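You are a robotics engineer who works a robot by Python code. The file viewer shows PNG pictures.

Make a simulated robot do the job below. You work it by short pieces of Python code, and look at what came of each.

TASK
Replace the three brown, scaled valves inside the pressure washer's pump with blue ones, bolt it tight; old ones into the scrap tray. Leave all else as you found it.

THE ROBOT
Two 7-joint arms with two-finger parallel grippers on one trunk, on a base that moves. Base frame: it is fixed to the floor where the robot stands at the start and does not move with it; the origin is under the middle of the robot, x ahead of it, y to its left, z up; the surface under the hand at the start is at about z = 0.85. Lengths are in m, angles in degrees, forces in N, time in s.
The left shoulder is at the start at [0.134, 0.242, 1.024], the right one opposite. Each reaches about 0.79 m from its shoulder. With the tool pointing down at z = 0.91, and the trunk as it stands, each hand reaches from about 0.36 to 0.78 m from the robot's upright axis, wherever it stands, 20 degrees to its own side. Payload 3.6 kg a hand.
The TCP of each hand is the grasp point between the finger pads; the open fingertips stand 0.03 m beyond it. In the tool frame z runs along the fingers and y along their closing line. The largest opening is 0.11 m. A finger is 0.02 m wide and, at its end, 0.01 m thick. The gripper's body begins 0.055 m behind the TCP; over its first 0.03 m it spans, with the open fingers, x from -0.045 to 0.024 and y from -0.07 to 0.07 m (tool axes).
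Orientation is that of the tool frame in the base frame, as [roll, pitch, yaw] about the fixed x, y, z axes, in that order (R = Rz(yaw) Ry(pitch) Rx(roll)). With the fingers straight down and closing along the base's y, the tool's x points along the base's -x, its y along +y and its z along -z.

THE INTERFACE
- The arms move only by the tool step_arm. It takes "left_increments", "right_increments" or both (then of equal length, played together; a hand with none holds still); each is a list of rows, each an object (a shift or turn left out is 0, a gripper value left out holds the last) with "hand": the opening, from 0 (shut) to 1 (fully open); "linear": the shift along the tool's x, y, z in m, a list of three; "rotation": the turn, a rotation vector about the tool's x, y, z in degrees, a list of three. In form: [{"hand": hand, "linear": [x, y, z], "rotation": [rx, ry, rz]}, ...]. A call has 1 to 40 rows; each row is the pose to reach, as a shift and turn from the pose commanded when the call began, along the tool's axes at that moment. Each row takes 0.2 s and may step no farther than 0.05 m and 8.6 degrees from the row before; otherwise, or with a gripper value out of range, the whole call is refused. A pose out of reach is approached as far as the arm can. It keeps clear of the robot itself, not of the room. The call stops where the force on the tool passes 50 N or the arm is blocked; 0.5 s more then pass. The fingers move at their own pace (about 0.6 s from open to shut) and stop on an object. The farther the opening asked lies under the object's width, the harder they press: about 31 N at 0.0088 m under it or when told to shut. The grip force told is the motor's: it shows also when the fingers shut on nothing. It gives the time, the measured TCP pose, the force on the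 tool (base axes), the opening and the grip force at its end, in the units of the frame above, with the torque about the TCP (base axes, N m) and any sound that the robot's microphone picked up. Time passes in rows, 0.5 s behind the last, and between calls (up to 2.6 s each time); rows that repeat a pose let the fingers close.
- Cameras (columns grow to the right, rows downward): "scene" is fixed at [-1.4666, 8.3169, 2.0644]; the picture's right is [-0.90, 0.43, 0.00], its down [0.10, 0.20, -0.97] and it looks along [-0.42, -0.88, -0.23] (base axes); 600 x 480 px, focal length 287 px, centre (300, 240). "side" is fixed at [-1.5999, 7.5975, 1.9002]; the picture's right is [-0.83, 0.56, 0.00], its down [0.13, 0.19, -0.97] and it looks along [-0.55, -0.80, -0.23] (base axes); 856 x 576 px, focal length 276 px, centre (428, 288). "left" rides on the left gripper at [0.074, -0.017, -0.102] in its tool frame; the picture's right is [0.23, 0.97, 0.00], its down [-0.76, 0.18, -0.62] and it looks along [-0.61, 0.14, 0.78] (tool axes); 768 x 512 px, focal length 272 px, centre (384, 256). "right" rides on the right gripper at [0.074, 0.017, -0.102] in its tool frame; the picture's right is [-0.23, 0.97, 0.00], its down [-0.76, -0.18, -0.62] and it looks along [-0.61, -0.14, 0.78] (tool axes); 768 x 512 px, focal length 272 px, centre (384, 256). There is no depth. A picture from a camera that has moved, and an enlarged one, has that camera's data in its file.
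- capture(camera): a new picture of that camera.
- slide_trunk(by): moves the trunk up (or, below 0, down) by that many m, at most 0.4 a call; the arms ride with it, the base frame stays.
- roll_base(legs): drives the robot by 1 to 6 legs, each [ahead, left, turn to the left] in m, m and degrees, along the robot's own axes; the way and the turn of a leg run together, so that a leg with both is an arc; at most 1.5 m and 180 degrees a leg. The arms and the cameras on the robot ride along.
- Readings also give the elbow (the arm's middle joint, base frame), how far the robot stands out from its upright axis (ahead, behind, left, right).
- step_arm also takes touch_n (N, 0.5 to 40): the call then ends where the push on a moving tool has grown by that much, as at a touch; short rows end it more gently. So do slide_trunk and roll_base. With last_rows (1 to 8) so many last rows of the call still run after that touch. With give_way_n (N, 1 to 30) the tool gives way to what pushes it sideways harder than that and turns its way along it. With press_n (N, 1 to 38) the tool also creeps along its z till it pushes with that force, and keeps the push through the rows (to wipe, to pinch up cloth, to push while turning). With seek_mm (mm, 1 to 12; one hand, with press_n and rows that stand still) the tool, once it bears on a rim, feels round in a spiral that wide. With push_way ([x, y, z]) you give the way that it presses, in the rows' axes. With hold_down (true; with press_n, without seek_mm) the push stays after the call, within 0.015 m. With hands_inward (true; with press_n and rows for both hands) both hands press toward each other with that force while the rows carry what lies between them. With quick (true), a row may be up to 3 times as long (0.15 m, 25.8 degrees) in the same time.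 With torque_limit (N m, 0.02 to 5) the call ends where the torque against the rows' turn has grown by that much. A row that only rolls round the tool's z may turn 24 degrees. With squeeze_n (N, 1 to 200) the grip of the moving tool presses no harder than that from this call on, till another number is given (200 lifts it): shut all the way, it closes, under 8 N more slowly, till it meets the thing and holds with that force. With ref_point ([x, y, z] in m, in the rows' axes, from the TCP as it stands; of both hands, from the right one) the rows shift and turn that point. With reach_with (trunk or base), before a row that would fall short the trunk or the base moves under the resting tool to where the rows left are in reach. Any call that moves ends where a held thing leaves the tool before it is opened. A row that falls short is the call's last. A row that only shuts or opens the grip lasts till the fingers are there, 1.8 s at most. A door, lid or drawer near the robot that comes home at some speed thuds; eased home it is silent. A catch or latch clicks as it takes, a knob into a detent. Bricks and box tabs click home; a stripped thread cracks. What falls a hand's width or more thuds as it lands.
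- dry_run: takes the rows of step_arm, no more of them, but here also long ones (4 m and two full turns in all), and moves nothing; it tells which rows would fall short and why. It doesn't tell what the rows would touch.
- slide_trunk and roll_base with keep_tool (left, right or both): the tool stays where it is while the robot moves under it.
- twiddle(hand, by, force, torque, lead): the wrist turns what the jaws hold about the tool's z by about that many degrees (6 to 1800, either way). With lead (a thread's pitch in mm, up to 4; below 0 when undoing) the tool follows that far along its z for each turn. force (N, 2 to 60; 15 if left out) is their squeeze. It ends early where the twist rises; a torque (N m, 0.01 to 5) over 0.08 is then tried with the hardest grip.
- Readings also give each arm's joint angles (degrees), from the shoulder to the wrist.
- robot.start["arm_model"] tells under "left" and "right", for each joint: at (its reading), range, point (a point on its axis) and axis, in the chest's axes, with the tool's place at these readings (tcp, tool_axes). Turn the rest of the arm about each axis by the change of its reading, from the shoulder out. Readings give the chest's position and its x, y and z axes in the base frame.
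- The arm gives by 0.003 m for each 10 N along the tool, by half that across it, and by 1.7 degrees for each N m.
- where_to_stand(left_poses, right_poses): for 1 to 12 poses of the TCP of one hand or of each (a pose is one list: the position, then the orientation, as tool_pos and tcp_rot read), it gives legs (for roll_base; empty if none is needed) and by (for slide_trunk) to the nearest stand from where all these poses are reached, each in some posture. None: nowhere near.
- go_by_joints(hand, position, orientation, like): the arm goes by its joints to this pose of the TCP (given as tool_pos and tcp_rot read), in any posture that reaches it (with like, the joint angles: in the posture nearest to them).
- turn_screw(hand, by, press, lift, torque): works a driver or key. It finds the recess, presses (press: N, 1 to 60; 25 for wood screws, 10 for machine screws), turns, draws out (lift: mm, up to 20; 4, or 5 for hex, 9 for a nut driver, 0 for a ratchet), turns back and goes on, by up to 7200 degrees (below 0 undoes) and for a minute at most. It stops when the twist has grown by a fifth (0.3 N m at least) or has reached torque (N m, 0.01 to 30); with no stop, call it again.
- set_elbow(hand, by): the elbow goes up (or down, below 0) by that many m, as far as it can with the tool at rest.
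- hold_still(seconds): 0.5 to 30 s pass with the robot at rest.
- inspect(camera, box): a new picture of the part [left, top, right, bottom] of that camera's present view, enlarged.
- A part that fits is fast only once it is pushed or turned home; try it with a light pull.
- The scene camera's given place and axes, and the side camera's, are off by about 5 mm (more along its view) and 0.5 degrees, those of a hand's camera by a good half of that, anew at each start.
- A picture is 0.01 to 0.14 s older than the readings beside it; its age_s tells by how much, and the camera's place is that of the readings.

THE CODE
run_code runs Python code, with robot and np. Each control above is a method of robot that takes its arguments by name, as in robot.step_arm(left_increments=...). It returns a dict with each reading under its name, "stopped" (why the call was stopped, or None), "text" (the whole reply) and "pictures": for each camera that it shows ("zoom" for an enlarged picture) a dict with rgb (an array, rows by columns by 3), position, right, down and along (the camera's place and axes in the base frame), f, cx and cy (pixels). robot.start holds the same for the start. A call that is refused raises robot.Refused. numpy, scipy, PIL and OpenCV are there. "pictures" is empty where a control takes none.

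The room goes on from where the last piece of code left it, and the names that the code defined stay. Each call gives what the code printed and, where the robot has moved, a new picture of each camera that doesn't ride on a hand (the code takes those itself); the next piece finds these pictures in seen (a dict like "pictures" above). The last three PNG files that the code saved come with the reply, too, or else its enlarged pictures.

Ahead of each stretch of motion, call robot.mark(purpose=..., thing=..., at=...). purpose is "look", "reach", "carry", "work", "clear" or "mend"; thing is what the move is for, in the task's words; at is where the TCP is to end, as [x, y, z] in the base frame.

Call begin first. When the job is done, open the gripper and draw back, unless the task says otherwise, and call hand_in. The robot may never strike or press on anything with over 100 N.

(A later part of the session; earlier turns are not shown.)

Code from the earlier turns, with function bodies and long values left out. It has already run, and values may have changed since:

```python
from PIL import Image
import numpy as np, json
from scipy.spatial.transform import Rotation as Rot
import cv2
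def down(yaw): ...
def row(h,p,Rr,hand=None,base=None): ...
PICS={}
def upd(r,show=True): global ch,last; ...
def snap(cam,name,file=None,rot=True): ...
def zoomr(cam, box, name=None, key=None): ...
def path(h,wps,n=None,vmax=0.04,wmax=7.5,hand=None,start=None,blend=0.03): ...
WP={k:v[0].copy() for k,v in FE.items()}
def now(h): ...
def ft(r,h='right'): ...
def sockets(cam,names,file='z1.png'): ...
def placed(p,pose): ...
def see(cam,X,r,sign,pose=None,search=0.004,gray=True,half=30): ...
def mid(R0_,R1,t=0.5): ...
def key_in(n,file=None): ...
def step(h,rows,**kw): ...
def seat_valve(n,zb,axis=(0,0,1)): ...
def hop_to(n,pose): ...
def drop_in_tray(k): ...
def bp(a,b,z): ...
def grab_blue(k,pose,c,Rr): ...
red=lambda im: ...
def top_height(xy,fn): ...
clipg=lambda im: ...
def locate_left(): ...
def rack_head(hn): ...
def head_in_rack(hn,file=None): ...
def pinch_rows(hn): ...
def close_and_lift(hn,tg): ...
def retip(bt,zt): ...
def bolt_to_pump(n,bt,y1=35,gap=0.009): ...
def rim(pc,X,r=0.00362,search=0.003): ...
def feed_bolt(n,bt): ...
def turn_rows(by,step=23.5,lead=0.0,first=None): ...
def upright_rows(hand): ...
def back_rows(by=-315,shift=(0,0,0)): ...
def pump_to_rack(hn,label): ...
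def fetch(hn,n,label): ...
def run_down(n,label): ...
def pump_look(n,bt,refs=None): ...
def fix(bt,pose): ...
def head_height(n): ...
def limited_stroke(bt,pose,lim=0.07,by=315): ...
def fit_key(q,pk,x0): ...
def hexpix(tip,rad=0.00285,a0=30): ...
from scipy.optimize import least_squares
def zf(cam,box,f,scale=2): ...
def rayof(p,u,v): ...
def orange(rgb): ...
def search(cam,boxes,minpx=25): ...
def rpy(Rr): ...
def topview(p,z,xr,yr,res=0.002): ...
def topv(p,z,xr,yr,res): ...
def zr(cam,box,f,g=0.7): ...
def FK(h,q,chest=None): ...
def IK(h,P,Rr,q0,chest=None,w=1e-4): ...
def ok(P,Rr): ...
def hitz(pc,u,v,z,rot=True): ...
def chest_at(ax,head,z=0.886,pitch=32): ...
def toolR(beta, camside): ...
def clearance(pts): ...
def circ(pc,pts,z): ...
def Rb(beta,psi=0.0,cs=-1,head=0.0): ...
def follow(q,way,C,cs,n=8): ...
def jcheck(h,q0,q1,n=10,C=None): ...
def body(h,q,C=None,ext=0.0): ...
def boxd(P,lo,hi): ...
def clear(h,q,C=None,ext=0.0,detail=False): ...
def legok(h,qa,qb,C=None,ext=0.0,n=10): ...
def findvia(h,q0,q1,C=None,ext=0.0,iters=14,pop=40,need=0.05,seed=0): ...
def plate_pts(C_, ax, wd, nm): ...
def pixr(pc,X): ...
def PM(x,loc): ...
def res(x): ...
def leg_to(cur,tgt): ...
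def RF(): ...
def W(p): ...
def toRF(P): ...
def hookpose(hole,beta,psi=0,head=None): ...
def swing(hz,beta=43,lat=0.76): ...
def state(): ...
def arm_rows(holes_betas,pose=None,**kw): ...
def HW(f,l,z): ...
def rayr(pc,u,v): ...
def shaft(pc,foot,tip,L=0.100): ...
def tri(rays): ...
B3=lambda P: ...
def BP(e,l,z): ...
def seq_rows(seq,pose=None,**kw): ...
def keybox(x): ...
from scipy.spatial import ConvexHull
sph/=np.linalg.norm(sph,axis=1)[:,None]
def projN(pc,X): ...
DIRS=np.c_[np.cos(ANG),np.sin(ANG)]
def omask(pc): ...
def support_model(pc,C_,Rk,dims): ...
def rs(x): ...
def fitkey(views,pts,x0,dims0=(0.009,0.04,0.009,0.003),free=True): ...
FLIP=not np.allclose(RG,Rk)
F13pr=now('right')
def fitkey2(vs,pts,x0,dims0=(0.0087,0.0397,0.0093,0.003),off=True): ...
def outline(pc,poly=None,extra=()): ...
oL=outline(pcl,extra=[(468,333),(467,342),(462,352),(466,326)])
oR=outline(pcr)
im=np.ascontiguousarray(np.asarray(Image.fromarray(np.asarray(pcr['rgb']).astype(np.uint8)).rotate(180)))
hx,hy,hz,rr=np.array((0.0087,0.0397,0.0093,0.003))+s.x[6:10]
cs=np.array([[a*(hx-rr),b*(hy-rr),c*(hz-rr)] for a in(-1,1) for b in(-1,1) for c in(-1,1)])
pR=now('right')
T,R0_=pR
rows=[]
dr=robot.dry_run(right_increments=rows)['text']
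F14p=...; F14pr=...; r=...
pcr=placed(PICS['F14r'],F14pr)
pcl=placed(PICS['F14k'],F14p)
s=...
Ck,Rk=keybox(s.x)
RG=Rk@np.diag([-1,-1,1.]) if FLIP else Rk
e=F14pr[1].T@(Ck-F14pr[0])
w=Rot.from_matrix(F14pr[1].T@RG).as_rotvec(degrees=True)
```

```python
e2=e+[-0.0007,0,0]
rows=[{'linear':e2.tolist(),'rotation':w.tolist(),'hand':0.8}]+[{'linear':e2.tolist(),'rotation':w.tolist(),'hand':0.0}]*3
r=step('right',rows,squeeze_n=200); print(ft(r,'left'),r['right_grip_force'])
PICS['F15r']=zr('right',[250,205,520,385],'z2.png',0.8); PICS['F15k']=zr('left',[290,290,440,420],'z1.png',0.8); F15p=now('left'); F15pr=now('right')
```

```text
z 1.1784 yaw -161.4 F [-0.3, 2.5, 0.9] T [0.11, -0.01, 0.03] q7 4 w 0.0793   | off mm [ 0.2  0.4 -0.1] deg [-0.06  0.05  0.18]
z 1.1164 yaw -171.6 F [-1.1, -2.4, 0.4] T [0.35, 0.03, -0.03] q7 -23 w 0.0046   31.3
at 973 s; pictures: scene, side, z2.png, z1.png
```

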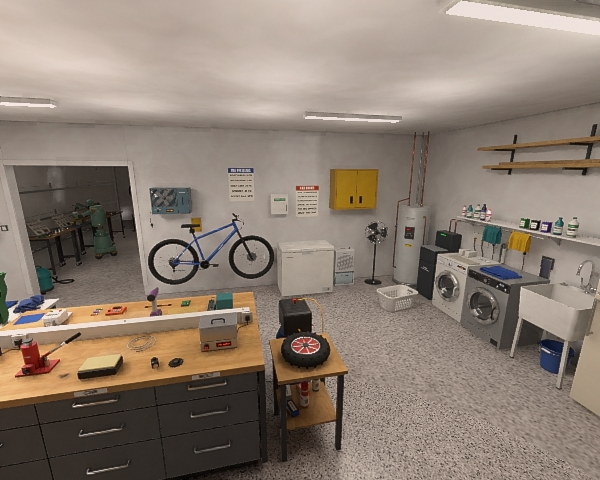

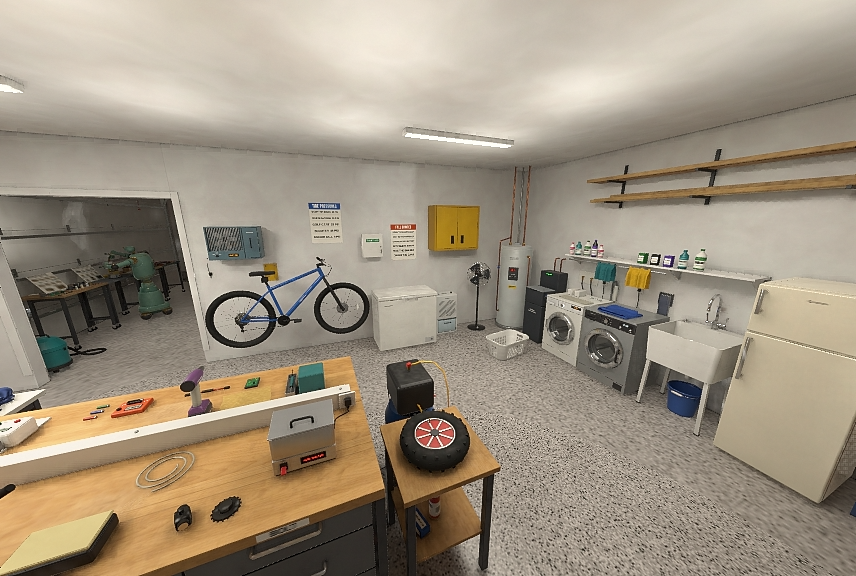

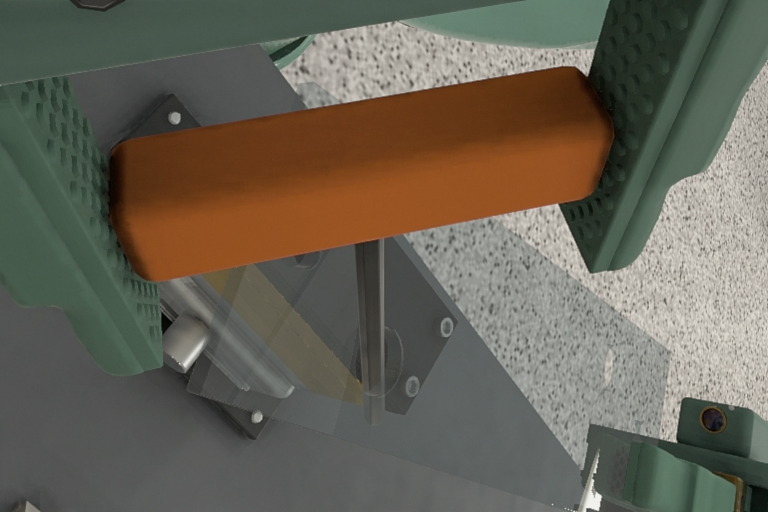

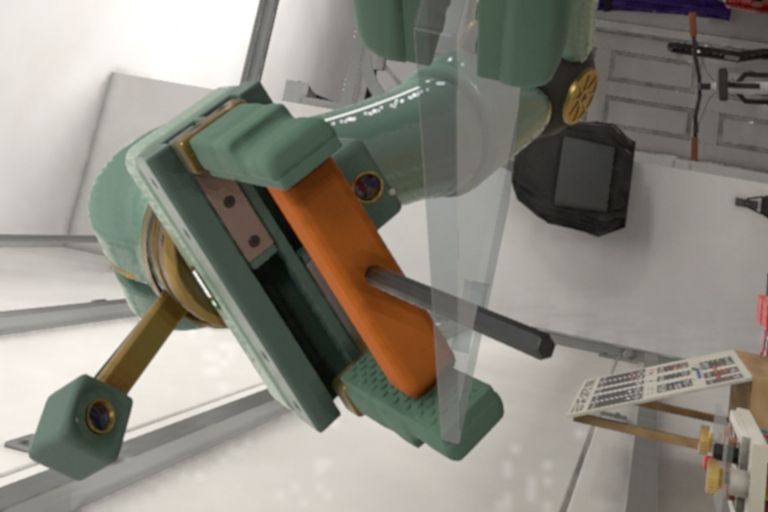

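```python
pR=now('right'); pL=now('left'); T,R0_=pR
HOLE2=np.array([0.00125,-0.0009,0.1688]); hw=pL[0]+pL[1]@HOLE2; n_=pL[1][:,1]; u_=-R0_[:,2]
axv=np.cross(u_,n_); print('angle',np.degrees(np.arcsin(np.linalg.norm(axv)))); axv/=np.linalg.norm(axv)
print('hole in right tool',R0_.T@(hw-T))
rows=[]
for a,b in ((4,0),(8,0.001),(12,0.005),(13,0.013),(13,0.023),(13,0.033),(13,0.043),(13,0.053),(13,0.06)):
    Q=Rot.from_rotvec(axv*np.radians(a)).as_matrix(); Rr=Q@R0_; P=hw+Q@(T-hw)-Rr[:,2]*b
    rows.append(row('right',P,Rr,base=pR))
dr=robot.dry_run(right_increments=rows)['text']; print(dr)
if dr.startswith('every'):
    r=step('right',rows,touch_n=5); print(ft(r,'left'))
    PICS['F16k']=zr('left',[270,290,440,420],'z1.png',0.8); PICS['F16t']=zr('right',[347,330,419,378],'z2.png',0.8); F16pr=now('right'); PICS['F16r']=zr('right',[250,205,520,385],'z3.png',0.8)
```

```text
angle 57.500540299360445
hole in right tool [-0.0005  0.0002  0.0721]
every row is in reach
z 1.2378 yaw -156.0 F [1.0, 0.0, -1.0] T [-0.03, 0.02, -0.06] q7 -1 w 0.0793   | off mm [-0.   0.7  1.4] deg [ 0.    0.07 -0.26]
z 1.1167 yaw -171.5 F [-0.1, 0.0, 0.1] T [0.08, -0.02, -0.01] q7 -24 w 0.0046
at 976 s; pictures: scene, side, z1.png, z2.png, z3.png
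```

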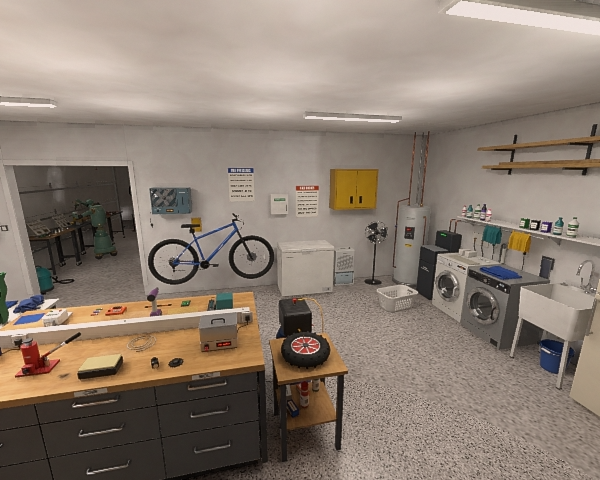

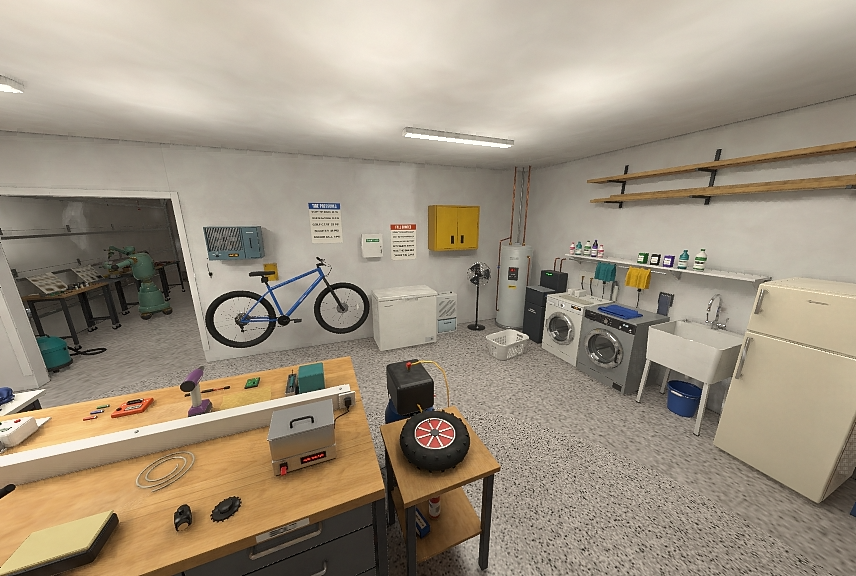

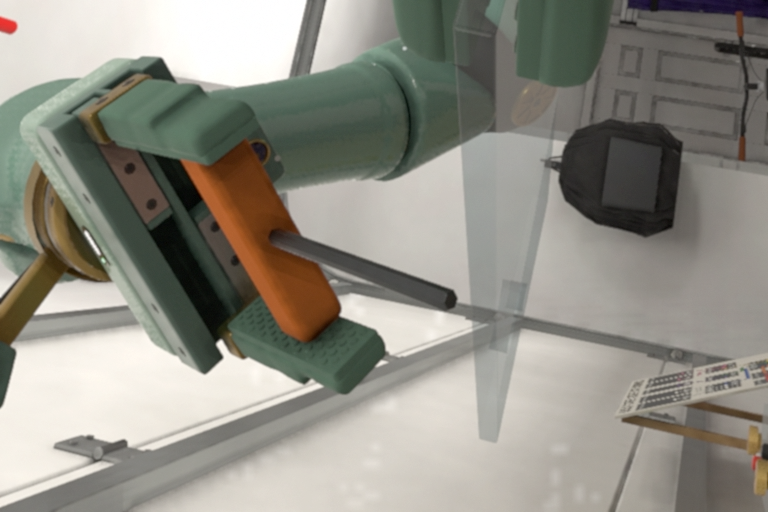

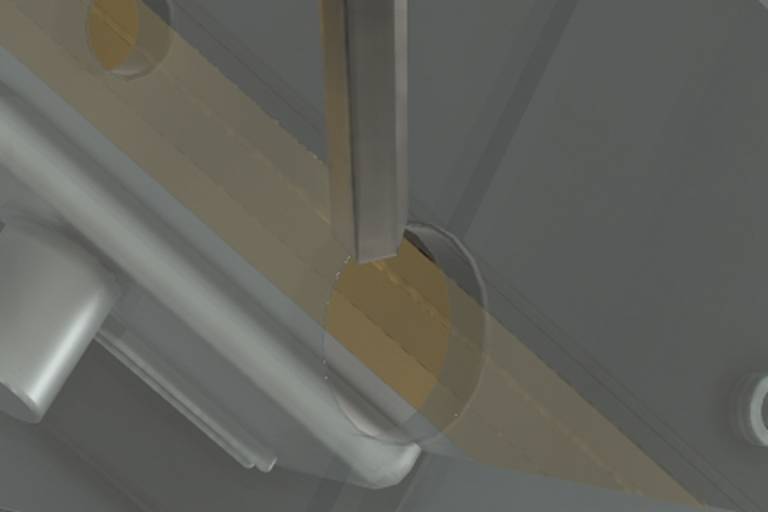

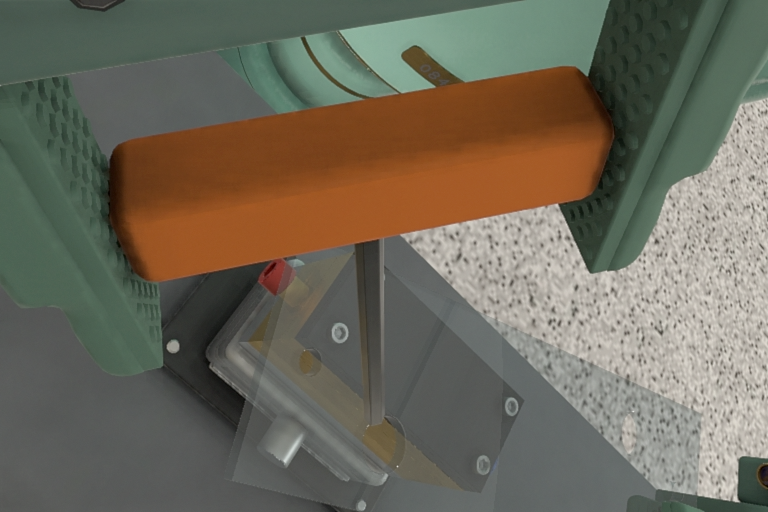

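```python
pR=now('right'); pL=now('left')
pcr=placed(PICS['F16r'],F16pr); pct=placed(PICS['F16t'],F16pr); pcl=placed(PICS['F16k'],pL)
def tipfit(pct,pose,obs,zz):
    def hexp(x):
        return np.array([pixr(pct,pose[0]+pose[1]@(np.array([x[0],x[1],zz])+0.00282*np.array([np.cos(a),np.sin(a),0]))) for a in np.radians(30+x[2]+60*np.arange(6))])
    o=np.array(obs,float); c=o.mean(0)
    def rs(x):
        hp=hexp(x); return (hp[[1,0,5]]-o).ravel()
    s=least_squares(rs,[0,0,0],x_scale=[1e-3,1e-3,5]); return s.x,np.abs(s.fun).max()
for zz in (0.106,0.107,0.108,0.109): print(zz,tipfit(pct,F16pr,[(331,235),(358,262.5),(397,255.5)],zz))
x,_=tipfit(pct,F16pr,[(331,235),(358,262.5),(397,255.5)],0.108); tp=pixr(pct,F16pr[0]+F16pr[1]@np.array([x[0],x[1],0.108]))
s=fitkey2([(pcr,outline(pcr))],[(pct,'tip',tp),(pcl,'foot',(277,238)),(pcl,'tip',(451,299))],np.r_[pR[0],Rot.from_matrix(pR[1]).as_rotvec()])
Ck,Rk=keybox(s.x); print(s.cost,np.round(s.x[6:]*1e3,2)); print('handle',pR[1].T@(Ck-pR[0])*1e3,'rot',Rot.from_matrix(pR[1].T@Rk).as_rotvec(degrees=True),'tip',pR[1].T@(Ck+Rk[:,2]*0.1083-pR[0])*1e3)
```

```text
0.106 (array([0.0007, 0.0007, 0.4643]), np.float64(1.1787199322852757))
0.107 (array([0.0003, 0.0007, 0.4636]), np.float64(1.119054212195806))
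0.108 (array([-0.    ,  0.0006,  0.4629]), np.float64(1.0599511731970779))
0.109 (array([-0.0003,  0.0005,  0.4622]), np.float64(1.0013964168690563))
45.101322674973474 [-0.2  -0.27  0.41  0.58  0.14 -6.16 -0.03]
handle [-2.7965  0.1825  0.4755] rot [-0.1714  1.3474  0.2708] tip [ -0.2506   0.5125 108.7451]
at 976 s; pictures: none, as the robot has not moved
```

```python
TIP=np.array([-0.00025,0.0005,0.1087]); RREL=Rot.from_rotvec([-0.17,1.2,0.3],degrees=True).as_matrix()
def kdown(yaw): return down(yaw)@RREL.T
pL=now('left'); pR=now('right')
parkL=np.array([0.43,0.47,1.10]); RPK=Rb(180,55,-1,0)
rowsL=path('left',[(np.array([0.45,0.3,1.115]),mid(pL[1],RPK,0.25)),(parkL,RPK)],start=pL,vmax=0.04,wmax=7,blend=0.06)
Rr=kdown(180); tgt=WP['b2']+[0,0,0.006]-Rr@TIP
rowsR=path('right',[(np.array([0.43,0.09,1.17]),mid(pR[1],Rr,0.8)),(tgt+[0,0,0.012],Rr),(tgt,Rr)],start=pR,vmax=0.03,wmax=6,blend=0.04)
d=4; rowsR=[{'linear':[0,0,0]}]*d+rowsR; print(len(rowsL),len(rowsR)); rowsL+=[rowsL[-1]]*(len(rowsR)-len(rowsL))
# clearance between key/right hand and the plate/left hand along the rows
def pose_of(base,rw): return base[0]+base[1]@np.array(rw.get('linear',[0,0,0])),base[1]@Rot.from_rotvec(rw.get('rotation',[0,0,0]),degrees=True).as_matrix()
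cl=[]
for a,b in zip(rowsL,rowsR):
    Tl,Rl=pose_of(pL,a); Tr,Rr_=pose_of(pR,b); P=np.array([Tr+Rr_@np.array(v) for v in ([0,0,0.108],[0,0,0.07],[0,0.05,0.03],[0,-0.05,0.03],[0.1,0.017,-0.1])]); L=(P-Tl)@Rl
    cl.append(min(boxd(L,[-0.048,-0.003,0],[0.02,0.003,0.215]).min(),boxd(L,[-0.05,-0.07,-0.2],[0.11,0.07,0.03]).min()))
print(np.round(cl,3))
dr=robot.dry_run(left_increments=rowsL,right_increments=rowsR)['text']; print(dr)
if dr.startswith('every') and min(cl)>0.01:
    robot.mark(purpose='carry',thing='hex key to the second cover bolt (diagonal)',at=tgt.tolist())
    r=upd(robot.step_arm(left_increments=rowsL,right_increments=rowsR),False); print(ft(r,'left')); print(ft(r)); print(r['left_joint angles'],r['right_joint angles'])
    so=sockets('right',['b0','b1','b2','b3'],'z1.png'); zoomr('right',[347,330,419,378],'z2.png'); snap('right','tmp','r.png')
```

```text
10 16
[0.013 0.018 0.048 0.085 0.12  0.151 0.184 0.221 0.255 0.255 0.236 0.217 0.199 0.182 0.169 0.169]
every row is in reach
z 1.0998 yaw -124.9 F [1.1, -0.8, 0.3] T [0.06, 0.1, 0.0] q7 -67 w 0.0046  
z 1.1125 yaw -179.7 F [0.2, 0.2, -0.2] T [0.01, 0.0, 0.01] q7 53 w 0.0793  
[69.7, 111.4, -82.2, 131.0, 44.4, 29.8, -67.4] [124.6, 1.8, -92.0, 90.6, -98.3, 107.7, 53.4]
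b0 [0.4149 0.0604 0.9979] corner 56 af 5.2 q 2.16 r 4.82
b1 [0.3799 0.0681 0.9979] corner 15 af 5.2 q 1.91 r 4.83
b2 [0.4031 0.1751 0.998 ] corner 31 af 5.2 q 1.60 r 4.85
b3 [0.4381 0.1675 0.9979] corner 14 af 5.1 q 2.30 r 4.85
at 980 s; pictures: scene, side, z1.png, z2.png, r.png
```

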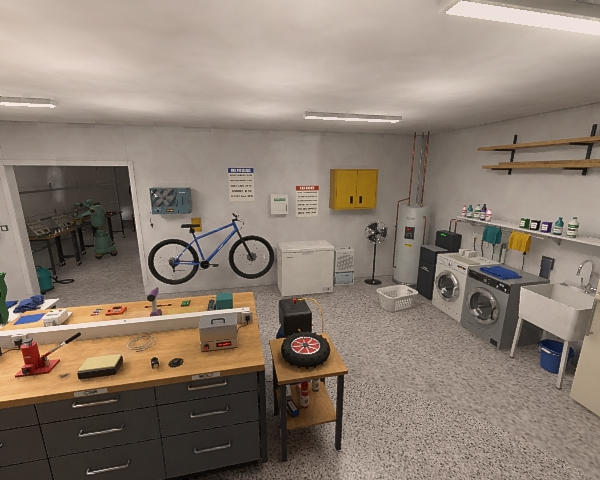

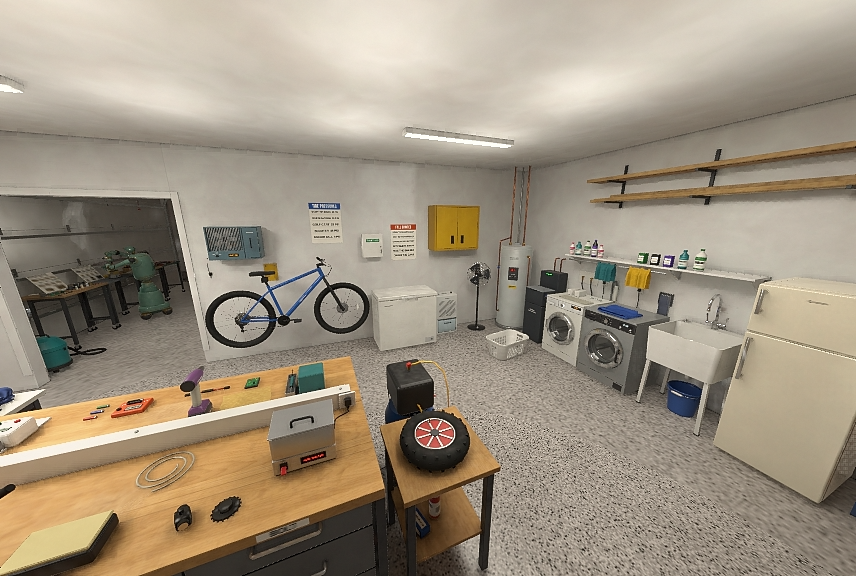

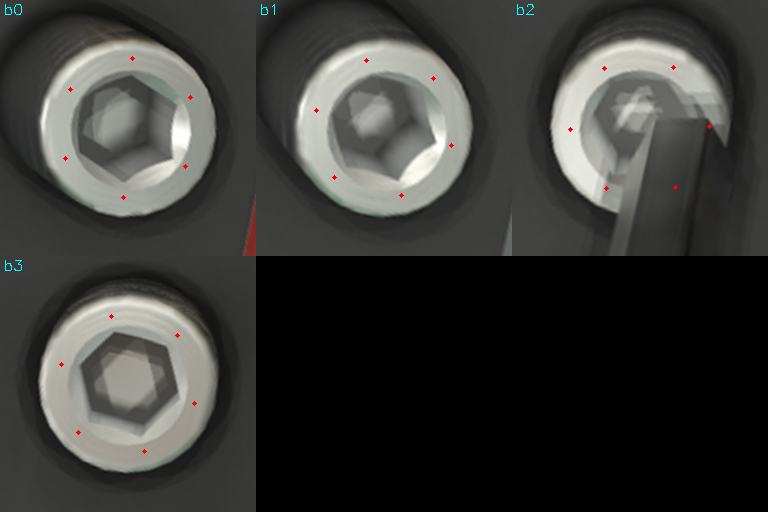

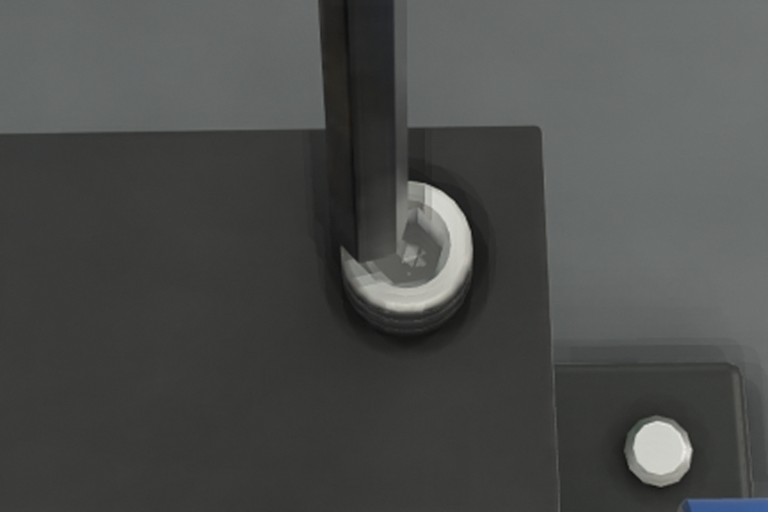

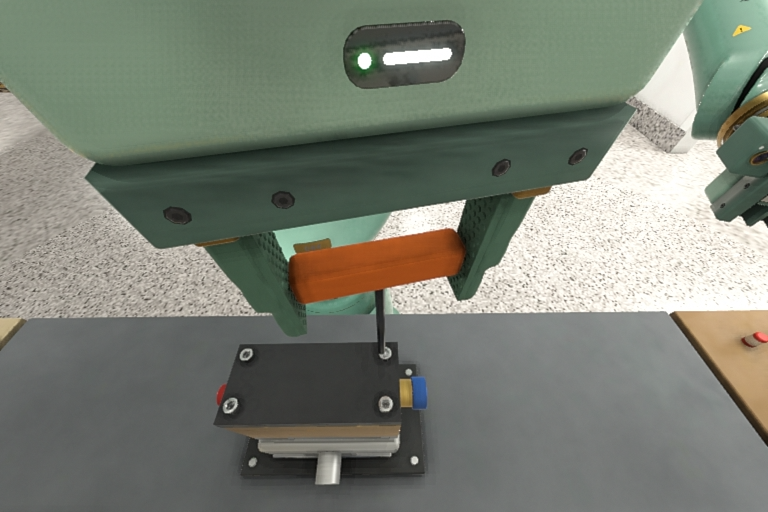

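```python
def kturn(by,stepd=1.5,**kw):
    n=max(2,int(np.ceil(abs(by)/stepd))); ax=RREL[:,2]
    r=upd(robot.step_arm(right_increments=[{'rotation':(ax*by*(k+1)/n).tolist()} for k in range(n)],ref_point=TIP.tolist(),**kw),False); print(ft(r)); return r
def depth(n): p=now('right'); return (WP[n][2]-(p[0]+p[1]@TIP)[2])*1e3
robot.mark(purpose='work',thing='tighten cover bolt 2',at=(WP['b2']+[0,0,0.1045]).tolist())
d=key_in('b2','z1.png')
if d>0.0025:
    r=kturn(40,2.0,torque_limit=0.27,press_n=10); print('depth',depth('b2')); zoomr('right',[347,330,419,378],'z2.png')
```

```text
err mm [ 0.0635  2.6134 -5.5148] r 4.89 0.06
z 1.1031 yaw -179.8 F [0.0, -1.0, 1.3] T [0.0, 0.03, 0.03] q7 54 w 0.0793 stopped in row 7 (right hand): the force on the tool changed by as much as was asked; the commanded pose now lies on the row's line, as far along as the tool got 
tip depth mm 3.364728971151587
z 1.1029 yaw 152.2 F [0.4, -1.2, 1.6] T [0.03, 0.04, 0.13] q7 82 w 0.0793 stopped in row 15 (right hand): the torque grew by the amount asked; the commanded pose is now the measured one 
depth 4.018623447755276
at 988 s; pictures: scene, side, z1.png, z2.png
```

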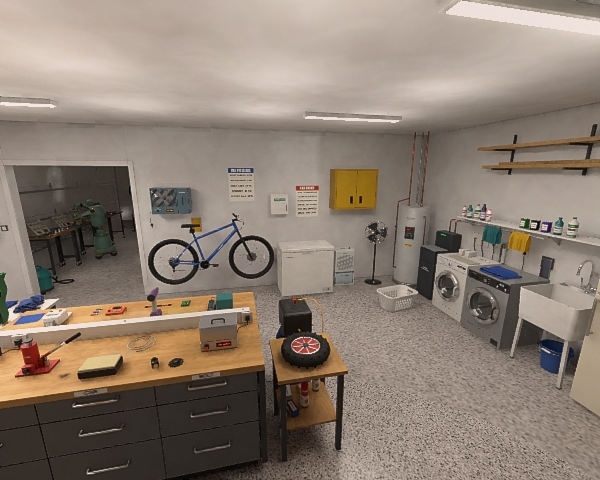

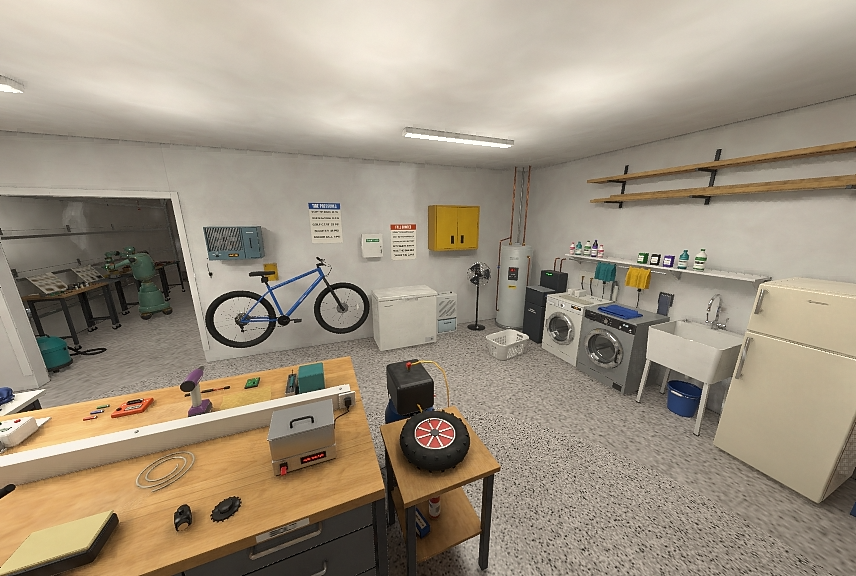

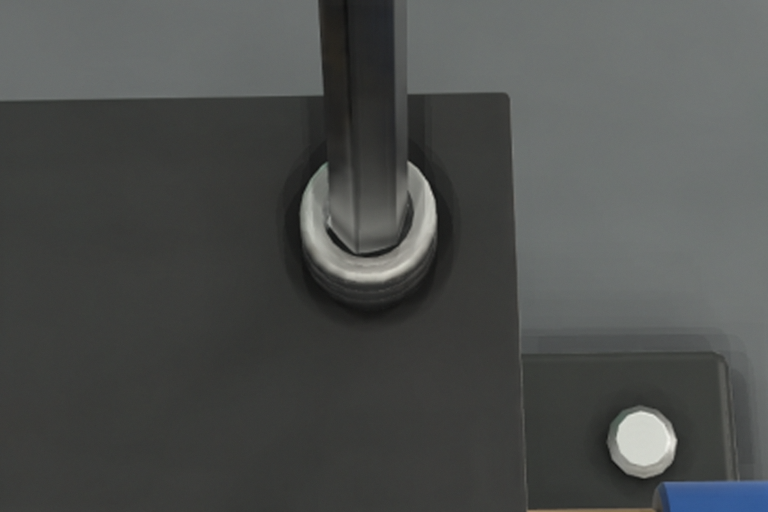

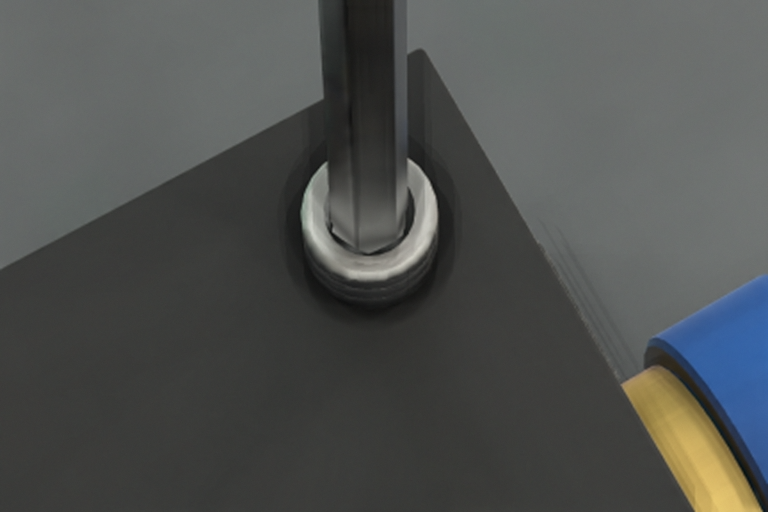

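```python
def key_out(n,back=15,lift=0.010):
    ax=RREL[:,2]; rows=[{'rotation':(-ax*back*u).tolist()} for u in (0.4,0.8,1.0)]
    rows+=[{'rotation':(-ax*back).tolist(),'linear':(-ax*z).tolist()} for z in (0.002,0.0045,0.0075,lift)]
    r=upd(robot.step_arm(right_increments=rows,ref_point=TIP.tolist(),touch_n=5),False); print(ft(r),'depth %.1f'%depth(n)); return r
robot.mark(purpose='clear',thing='hex key out of cover bolt 2',at=(now('right')[0]+[0,0,0.01]).tolist())
r=key_out('b2'); zoomr('right',[347,330,419,378],'z2.png'); so=sockets('right',['b2'],'z1.png')
```

```text
z 1.1129 yaw 167.0 F [0.1, -0.1, 0.3] T [-0.02, 0.01, -0.02] q7 67 w 0.0793   depth -6.2
b2 [0.403  0.1745 0.998 ] corner 10 af 5.6 q 1.56 r 4.87
at 990 s; pictures: scene, side, z2.png, z1.png
```

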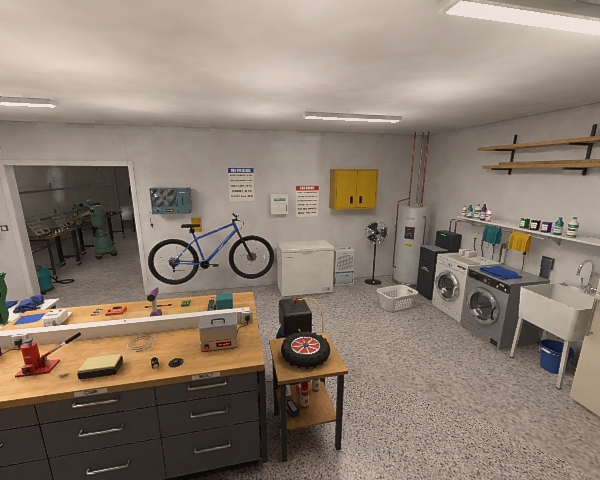

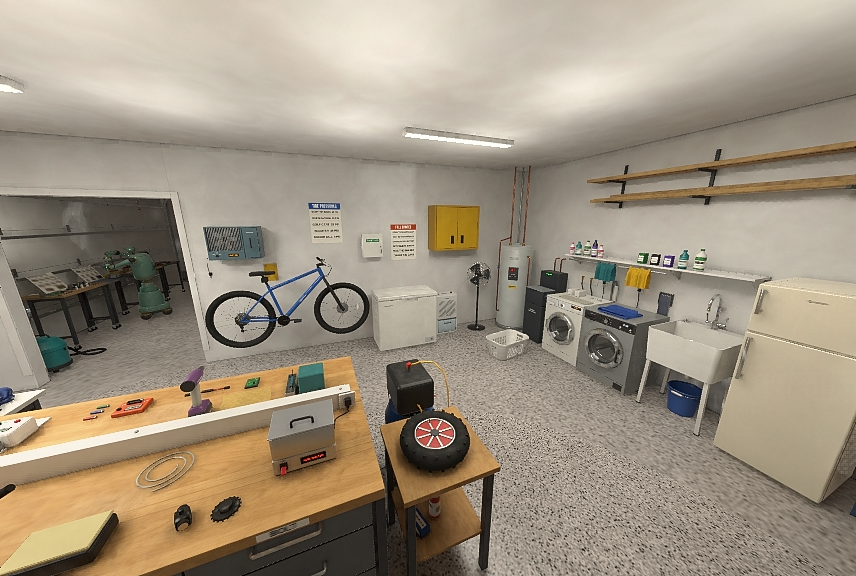

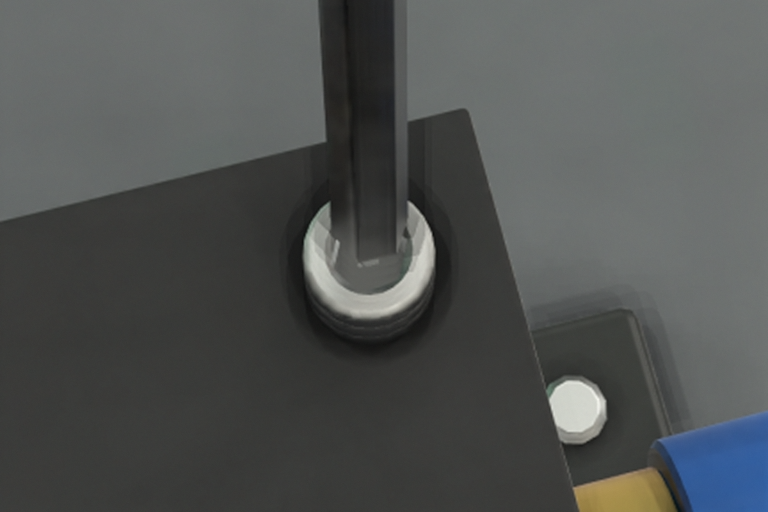

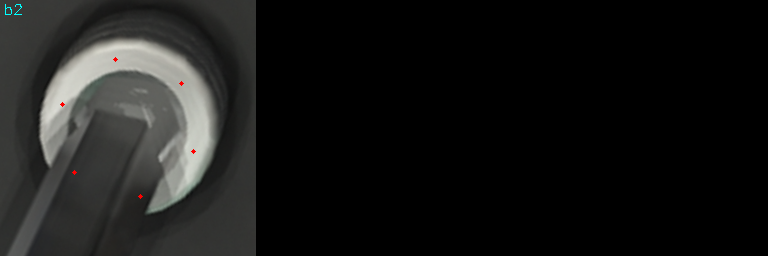

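```python
def key_over(n,yaw,gap=0.0045):
    pose=now('right'); T,R0_=pose; Rr=kdown(yaw)
    c,rr_,res,im=see('right',WP[n],0.0049,1,pose); tgt=np.r_[c[:2],WP[n][2]+gap]-Rr@TIP
    rows=path('right',[(0.5*(T+tgt)+[0,0,0.006],mid(R0_,Rr)),(tgt,Rr)],start=pose,vmax=0.025)
    r=upd(robot.step_arm(right_increments=rows),False); print(ft(r)); return r
def tighten(n,yaw,label):
    robot.mark(purpose='work',thing=label,at=(WP[n]+[0,0,0.1045]).tolist())
    r=key_over(n,yaw)
    if r.get('stopped'): return
    d=key_in(n)
    if d<0.0025: zoomr('right',[347,330,419,378],'z2.png'); print('not in'); return
    r=kturn(40,2.0,torque_limit=0.27,press_n=10); print('depth',depth(n)); zoomr('right',[347,330,419,378],'z3.png')
    if 'torque grew' not in (r.get('stopped') or ''): print('no stop'); return
    robot.mark(purpose='clear',thing='hex key out of the bolt',at=(now('right')[0]+[0,0,0.01]).tolist())
    r=key_out(n); zoomr('right',[347,330,419,378],'z2.png')
tighten('b3',163.5,'tighten cover bolt 3')
so=sockets('right',['b0','b1','b2'],'z1.png')
```

```text
z 1.1116 yaw 163.7 F [0.6, -0.3, -0.6] T [-0.03, 0.06, 0.01] q7 63 w 0.0793  
err mm [ 1.6168 -1.0375 -4.7944] r 4.88 0.02
z 1.1037 yaw 163.8 F [-0.6, 1.4, -0.4] T [0.06, 0.05, 0.03] q7 64 w 0.0793 stopped in row 7 (right hand): the force on the tool changed by as much as was asked; the commanded pose now lies on the row's line, as far along as the tool got 
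tip depth mm 2.7352348326761255
z 1.1027 yaw 133.5 F [0.8, -0.6, 1.6] T [0.06, 0.08, 0.14] q7 94 w 0.0793 stopped in row 16 (right hand): the torque grew by the amount asked; the commanded pose is now the measured one 
depth 3.451366357255292
z 1.1028 yaw 148.4 F [0.2, -0.7, -1.6] T [0.03, -0.05, -0.02] q7 79 w 0.0793 stopped in row 6 (right hand): the force on the tool changed by as much as was asked; the commanded pose now lies on the row's line, as far along as the tool got  depth 3.8
b0 [0.415  0.0592 0.9979] corner 55 af 5.2 q 2.24 r 4.81
b1 [0.38   0.0669 0.9979] corner 14 af 5.2 q 2.09 r 4.81
b2 [0.4033 0.1737 0.998 ] corner 23 af 5.1 q 1.76 r 4.83
at 1001 s; pictures: scene, side, z3.png, z2.png, z1.png
```

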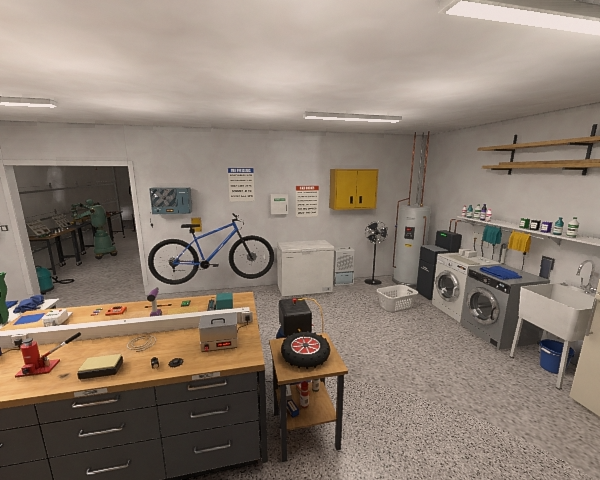

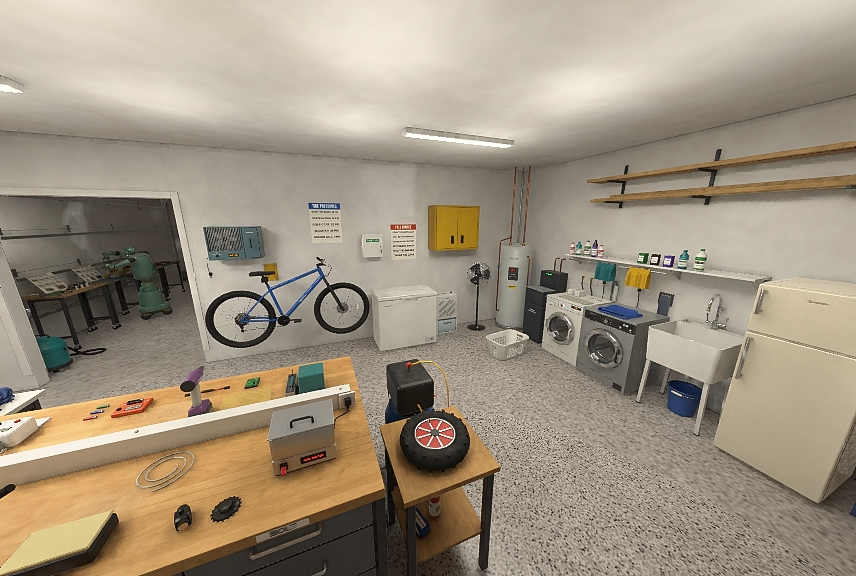

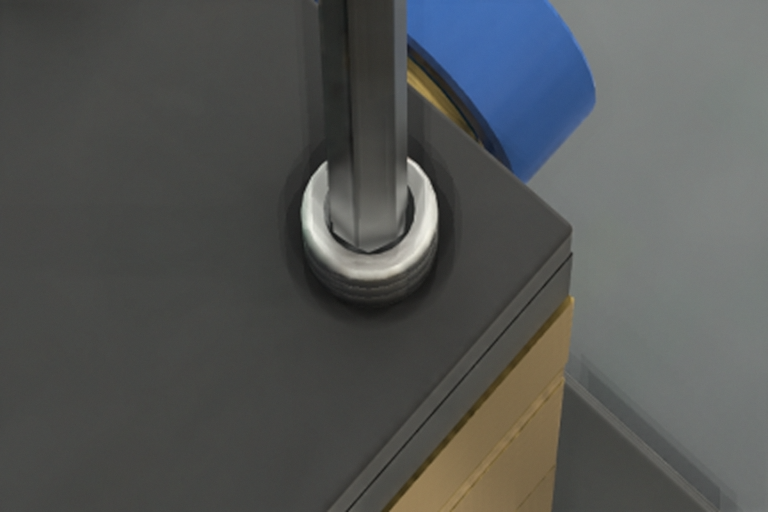

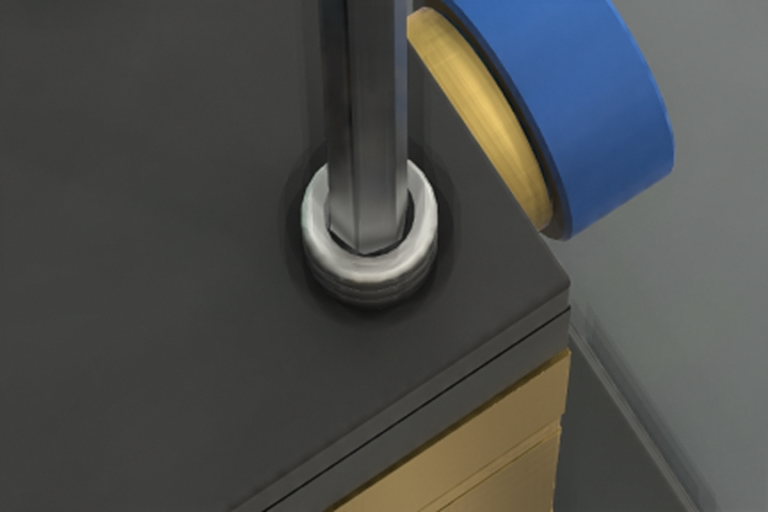

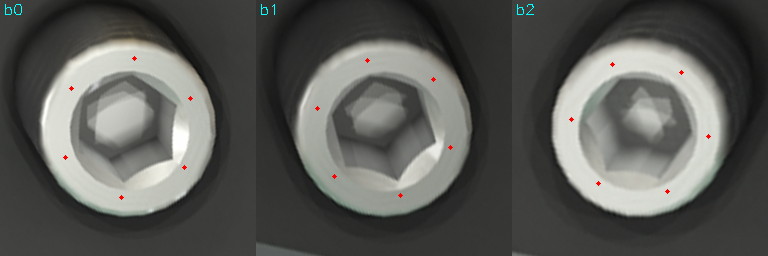

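```python
r=key_out('b3',back=8); zoomr('right',[347,330,419,378],'z2.png'); print(r['text'])
```

```text
z 1.1114 yaw 156.1 F [0.0, 0.4, -0.7] T [0.01, 0.03, -0.01] q7 70 w 0.0793   depth -5.4
clock: 1002.7
left_tool_pos: [0.4292, 0.4696, 1.0995]
left_tcp_rot: [90.1, 0.2, 55.1]
left_contact_force: [0.6, 0.4, 1.1]
left_wrist_torque: [0.05, 0.04, 0.04]
left_grip_width: 0.0046
left_grip_force: 31.1
left_joint angles: [69.6, 111.4, -82.3, 131.0, 44.3, 29.9, -67.5]
left_elbow: [0.014, 0.6486, 1.214]
right_tool_pos: [0.4425, 0.1636, 1.1114]
right_tcp_rot: [-179.6, 1.6, -23.9]
right_contact_force: [0.0, 0.4, -0.7]
right_wrist_torque: [0.01, 0.03, -0.01]
right_grip_width: 0.0793
right_grip_force: 30.5
right_joint angles: [123.9, 2.4, -93.9, 84.3, -98.9, 108.3, 70.2]
right_elbow: [0.3736, -0.1204, 1.2886]
right joints allow a turn about the tool's z of: [100.0, -240.0]
trunk travel left (down, up): [-0.281, 0.482]
robot x, y, heading: [0.0071, 0.1102, -0.1]
stands out: [0.522, 0.328, 0.605, 0.3]
chest position: [0.0702, 0.1047, 1.1683]
chest axes: [[0.9862, 0.0008, -0.1656], [-0.0009, 1.0, -0.0003], [0.1656, 0.0004, 0.9862]]
stops so far: 1, the hardest at 69 N
at 1003 s; pictures: scene, side, z2.png
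```

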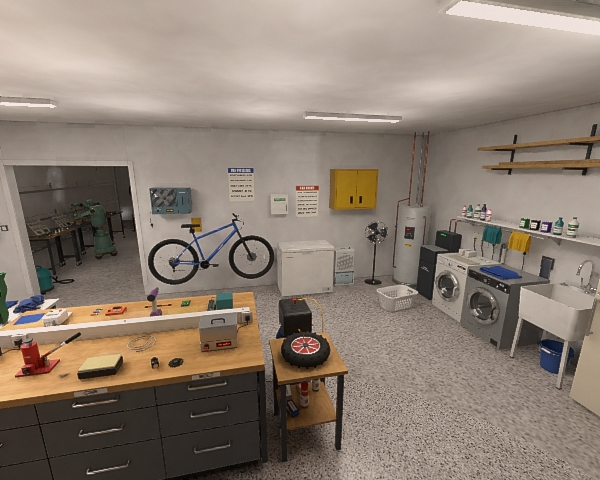

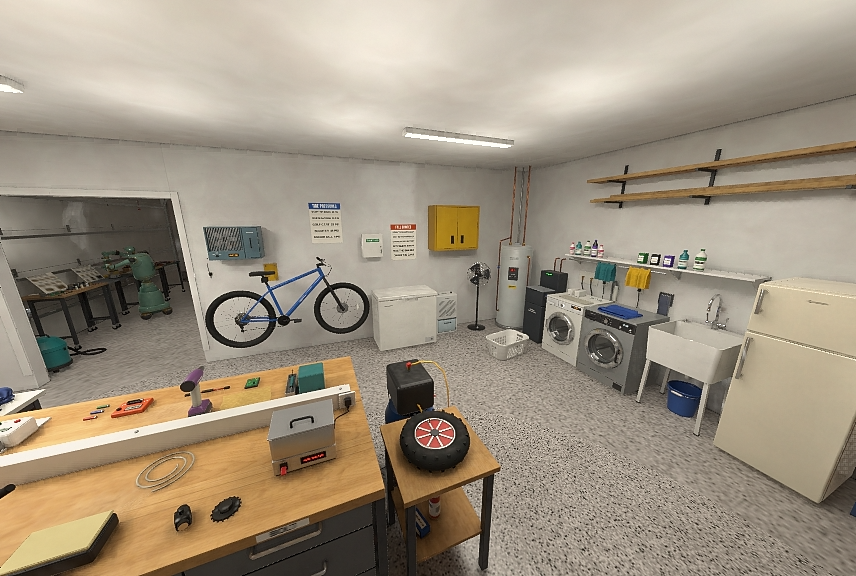

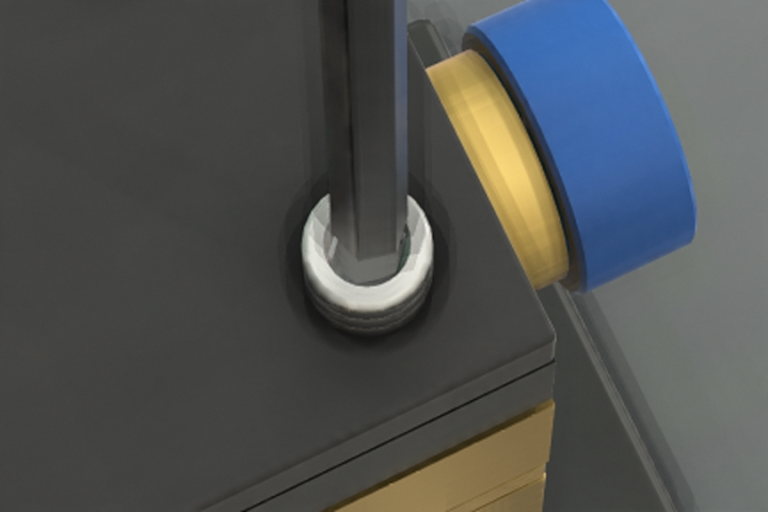

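```python
_ko=key_out
def key_out(n,back=22,lift=0.010): return _ko(n,back,lift)
tighten('b1',164.5,'tighten cover bolt 4')
so=sockets('right',['b0','b2','b3'],'z1.png')
```

```text
z 1.1109 yaw 164.8 F [-0.2, -0.8, -1.0] T [0.02, 0.01, 0.0] q7 71 w 0.0793  
err mm [-0.0566 -1.3457 -4.6617] r 4.87 0.02
z 1.1036 yaw 164.8 F [-0.5, -1.1, 3.5] T [-0.05, 0.12, 0.01] q7 72 w 0.0793  
tip depth mm 3.799985269884676
z 1.1024 yaw 133.5 F [-0.8, -1.5, 1.3] T [0.07, 0.08, 0.18] q7 104 w 0.0793 stopped in row 17 (right hand): the torque grew by the amount asked; the commanded pose is now the measured one 
depth 4.122897109440582
z 1.1029 yaw 155.6 F [-0.1, -1.3, -1.6] T [-0.05, 0.05, 0.11] q7 82 w 0.0793 stopped in row 6 (right hand): the force on the tool changed by as much as was asked; the commanded pose now lies on the row's line, as far along as the tool got  depth 3.4
b0 [0.4142 0.0595 0.9979] corner 55 af 5.2 q 2.45 r 4.86
b2 [0.4025 0.1746 0.998 ] corner 22 af 5.2 q 1.62 r 4.86
b3 [0.4377 0.1669 0.9979] corner 6 af 5.2 q 1.68 r 4.86
at 1015 s; pictures: scene, side, z3.png, z2.png, z1.png
```

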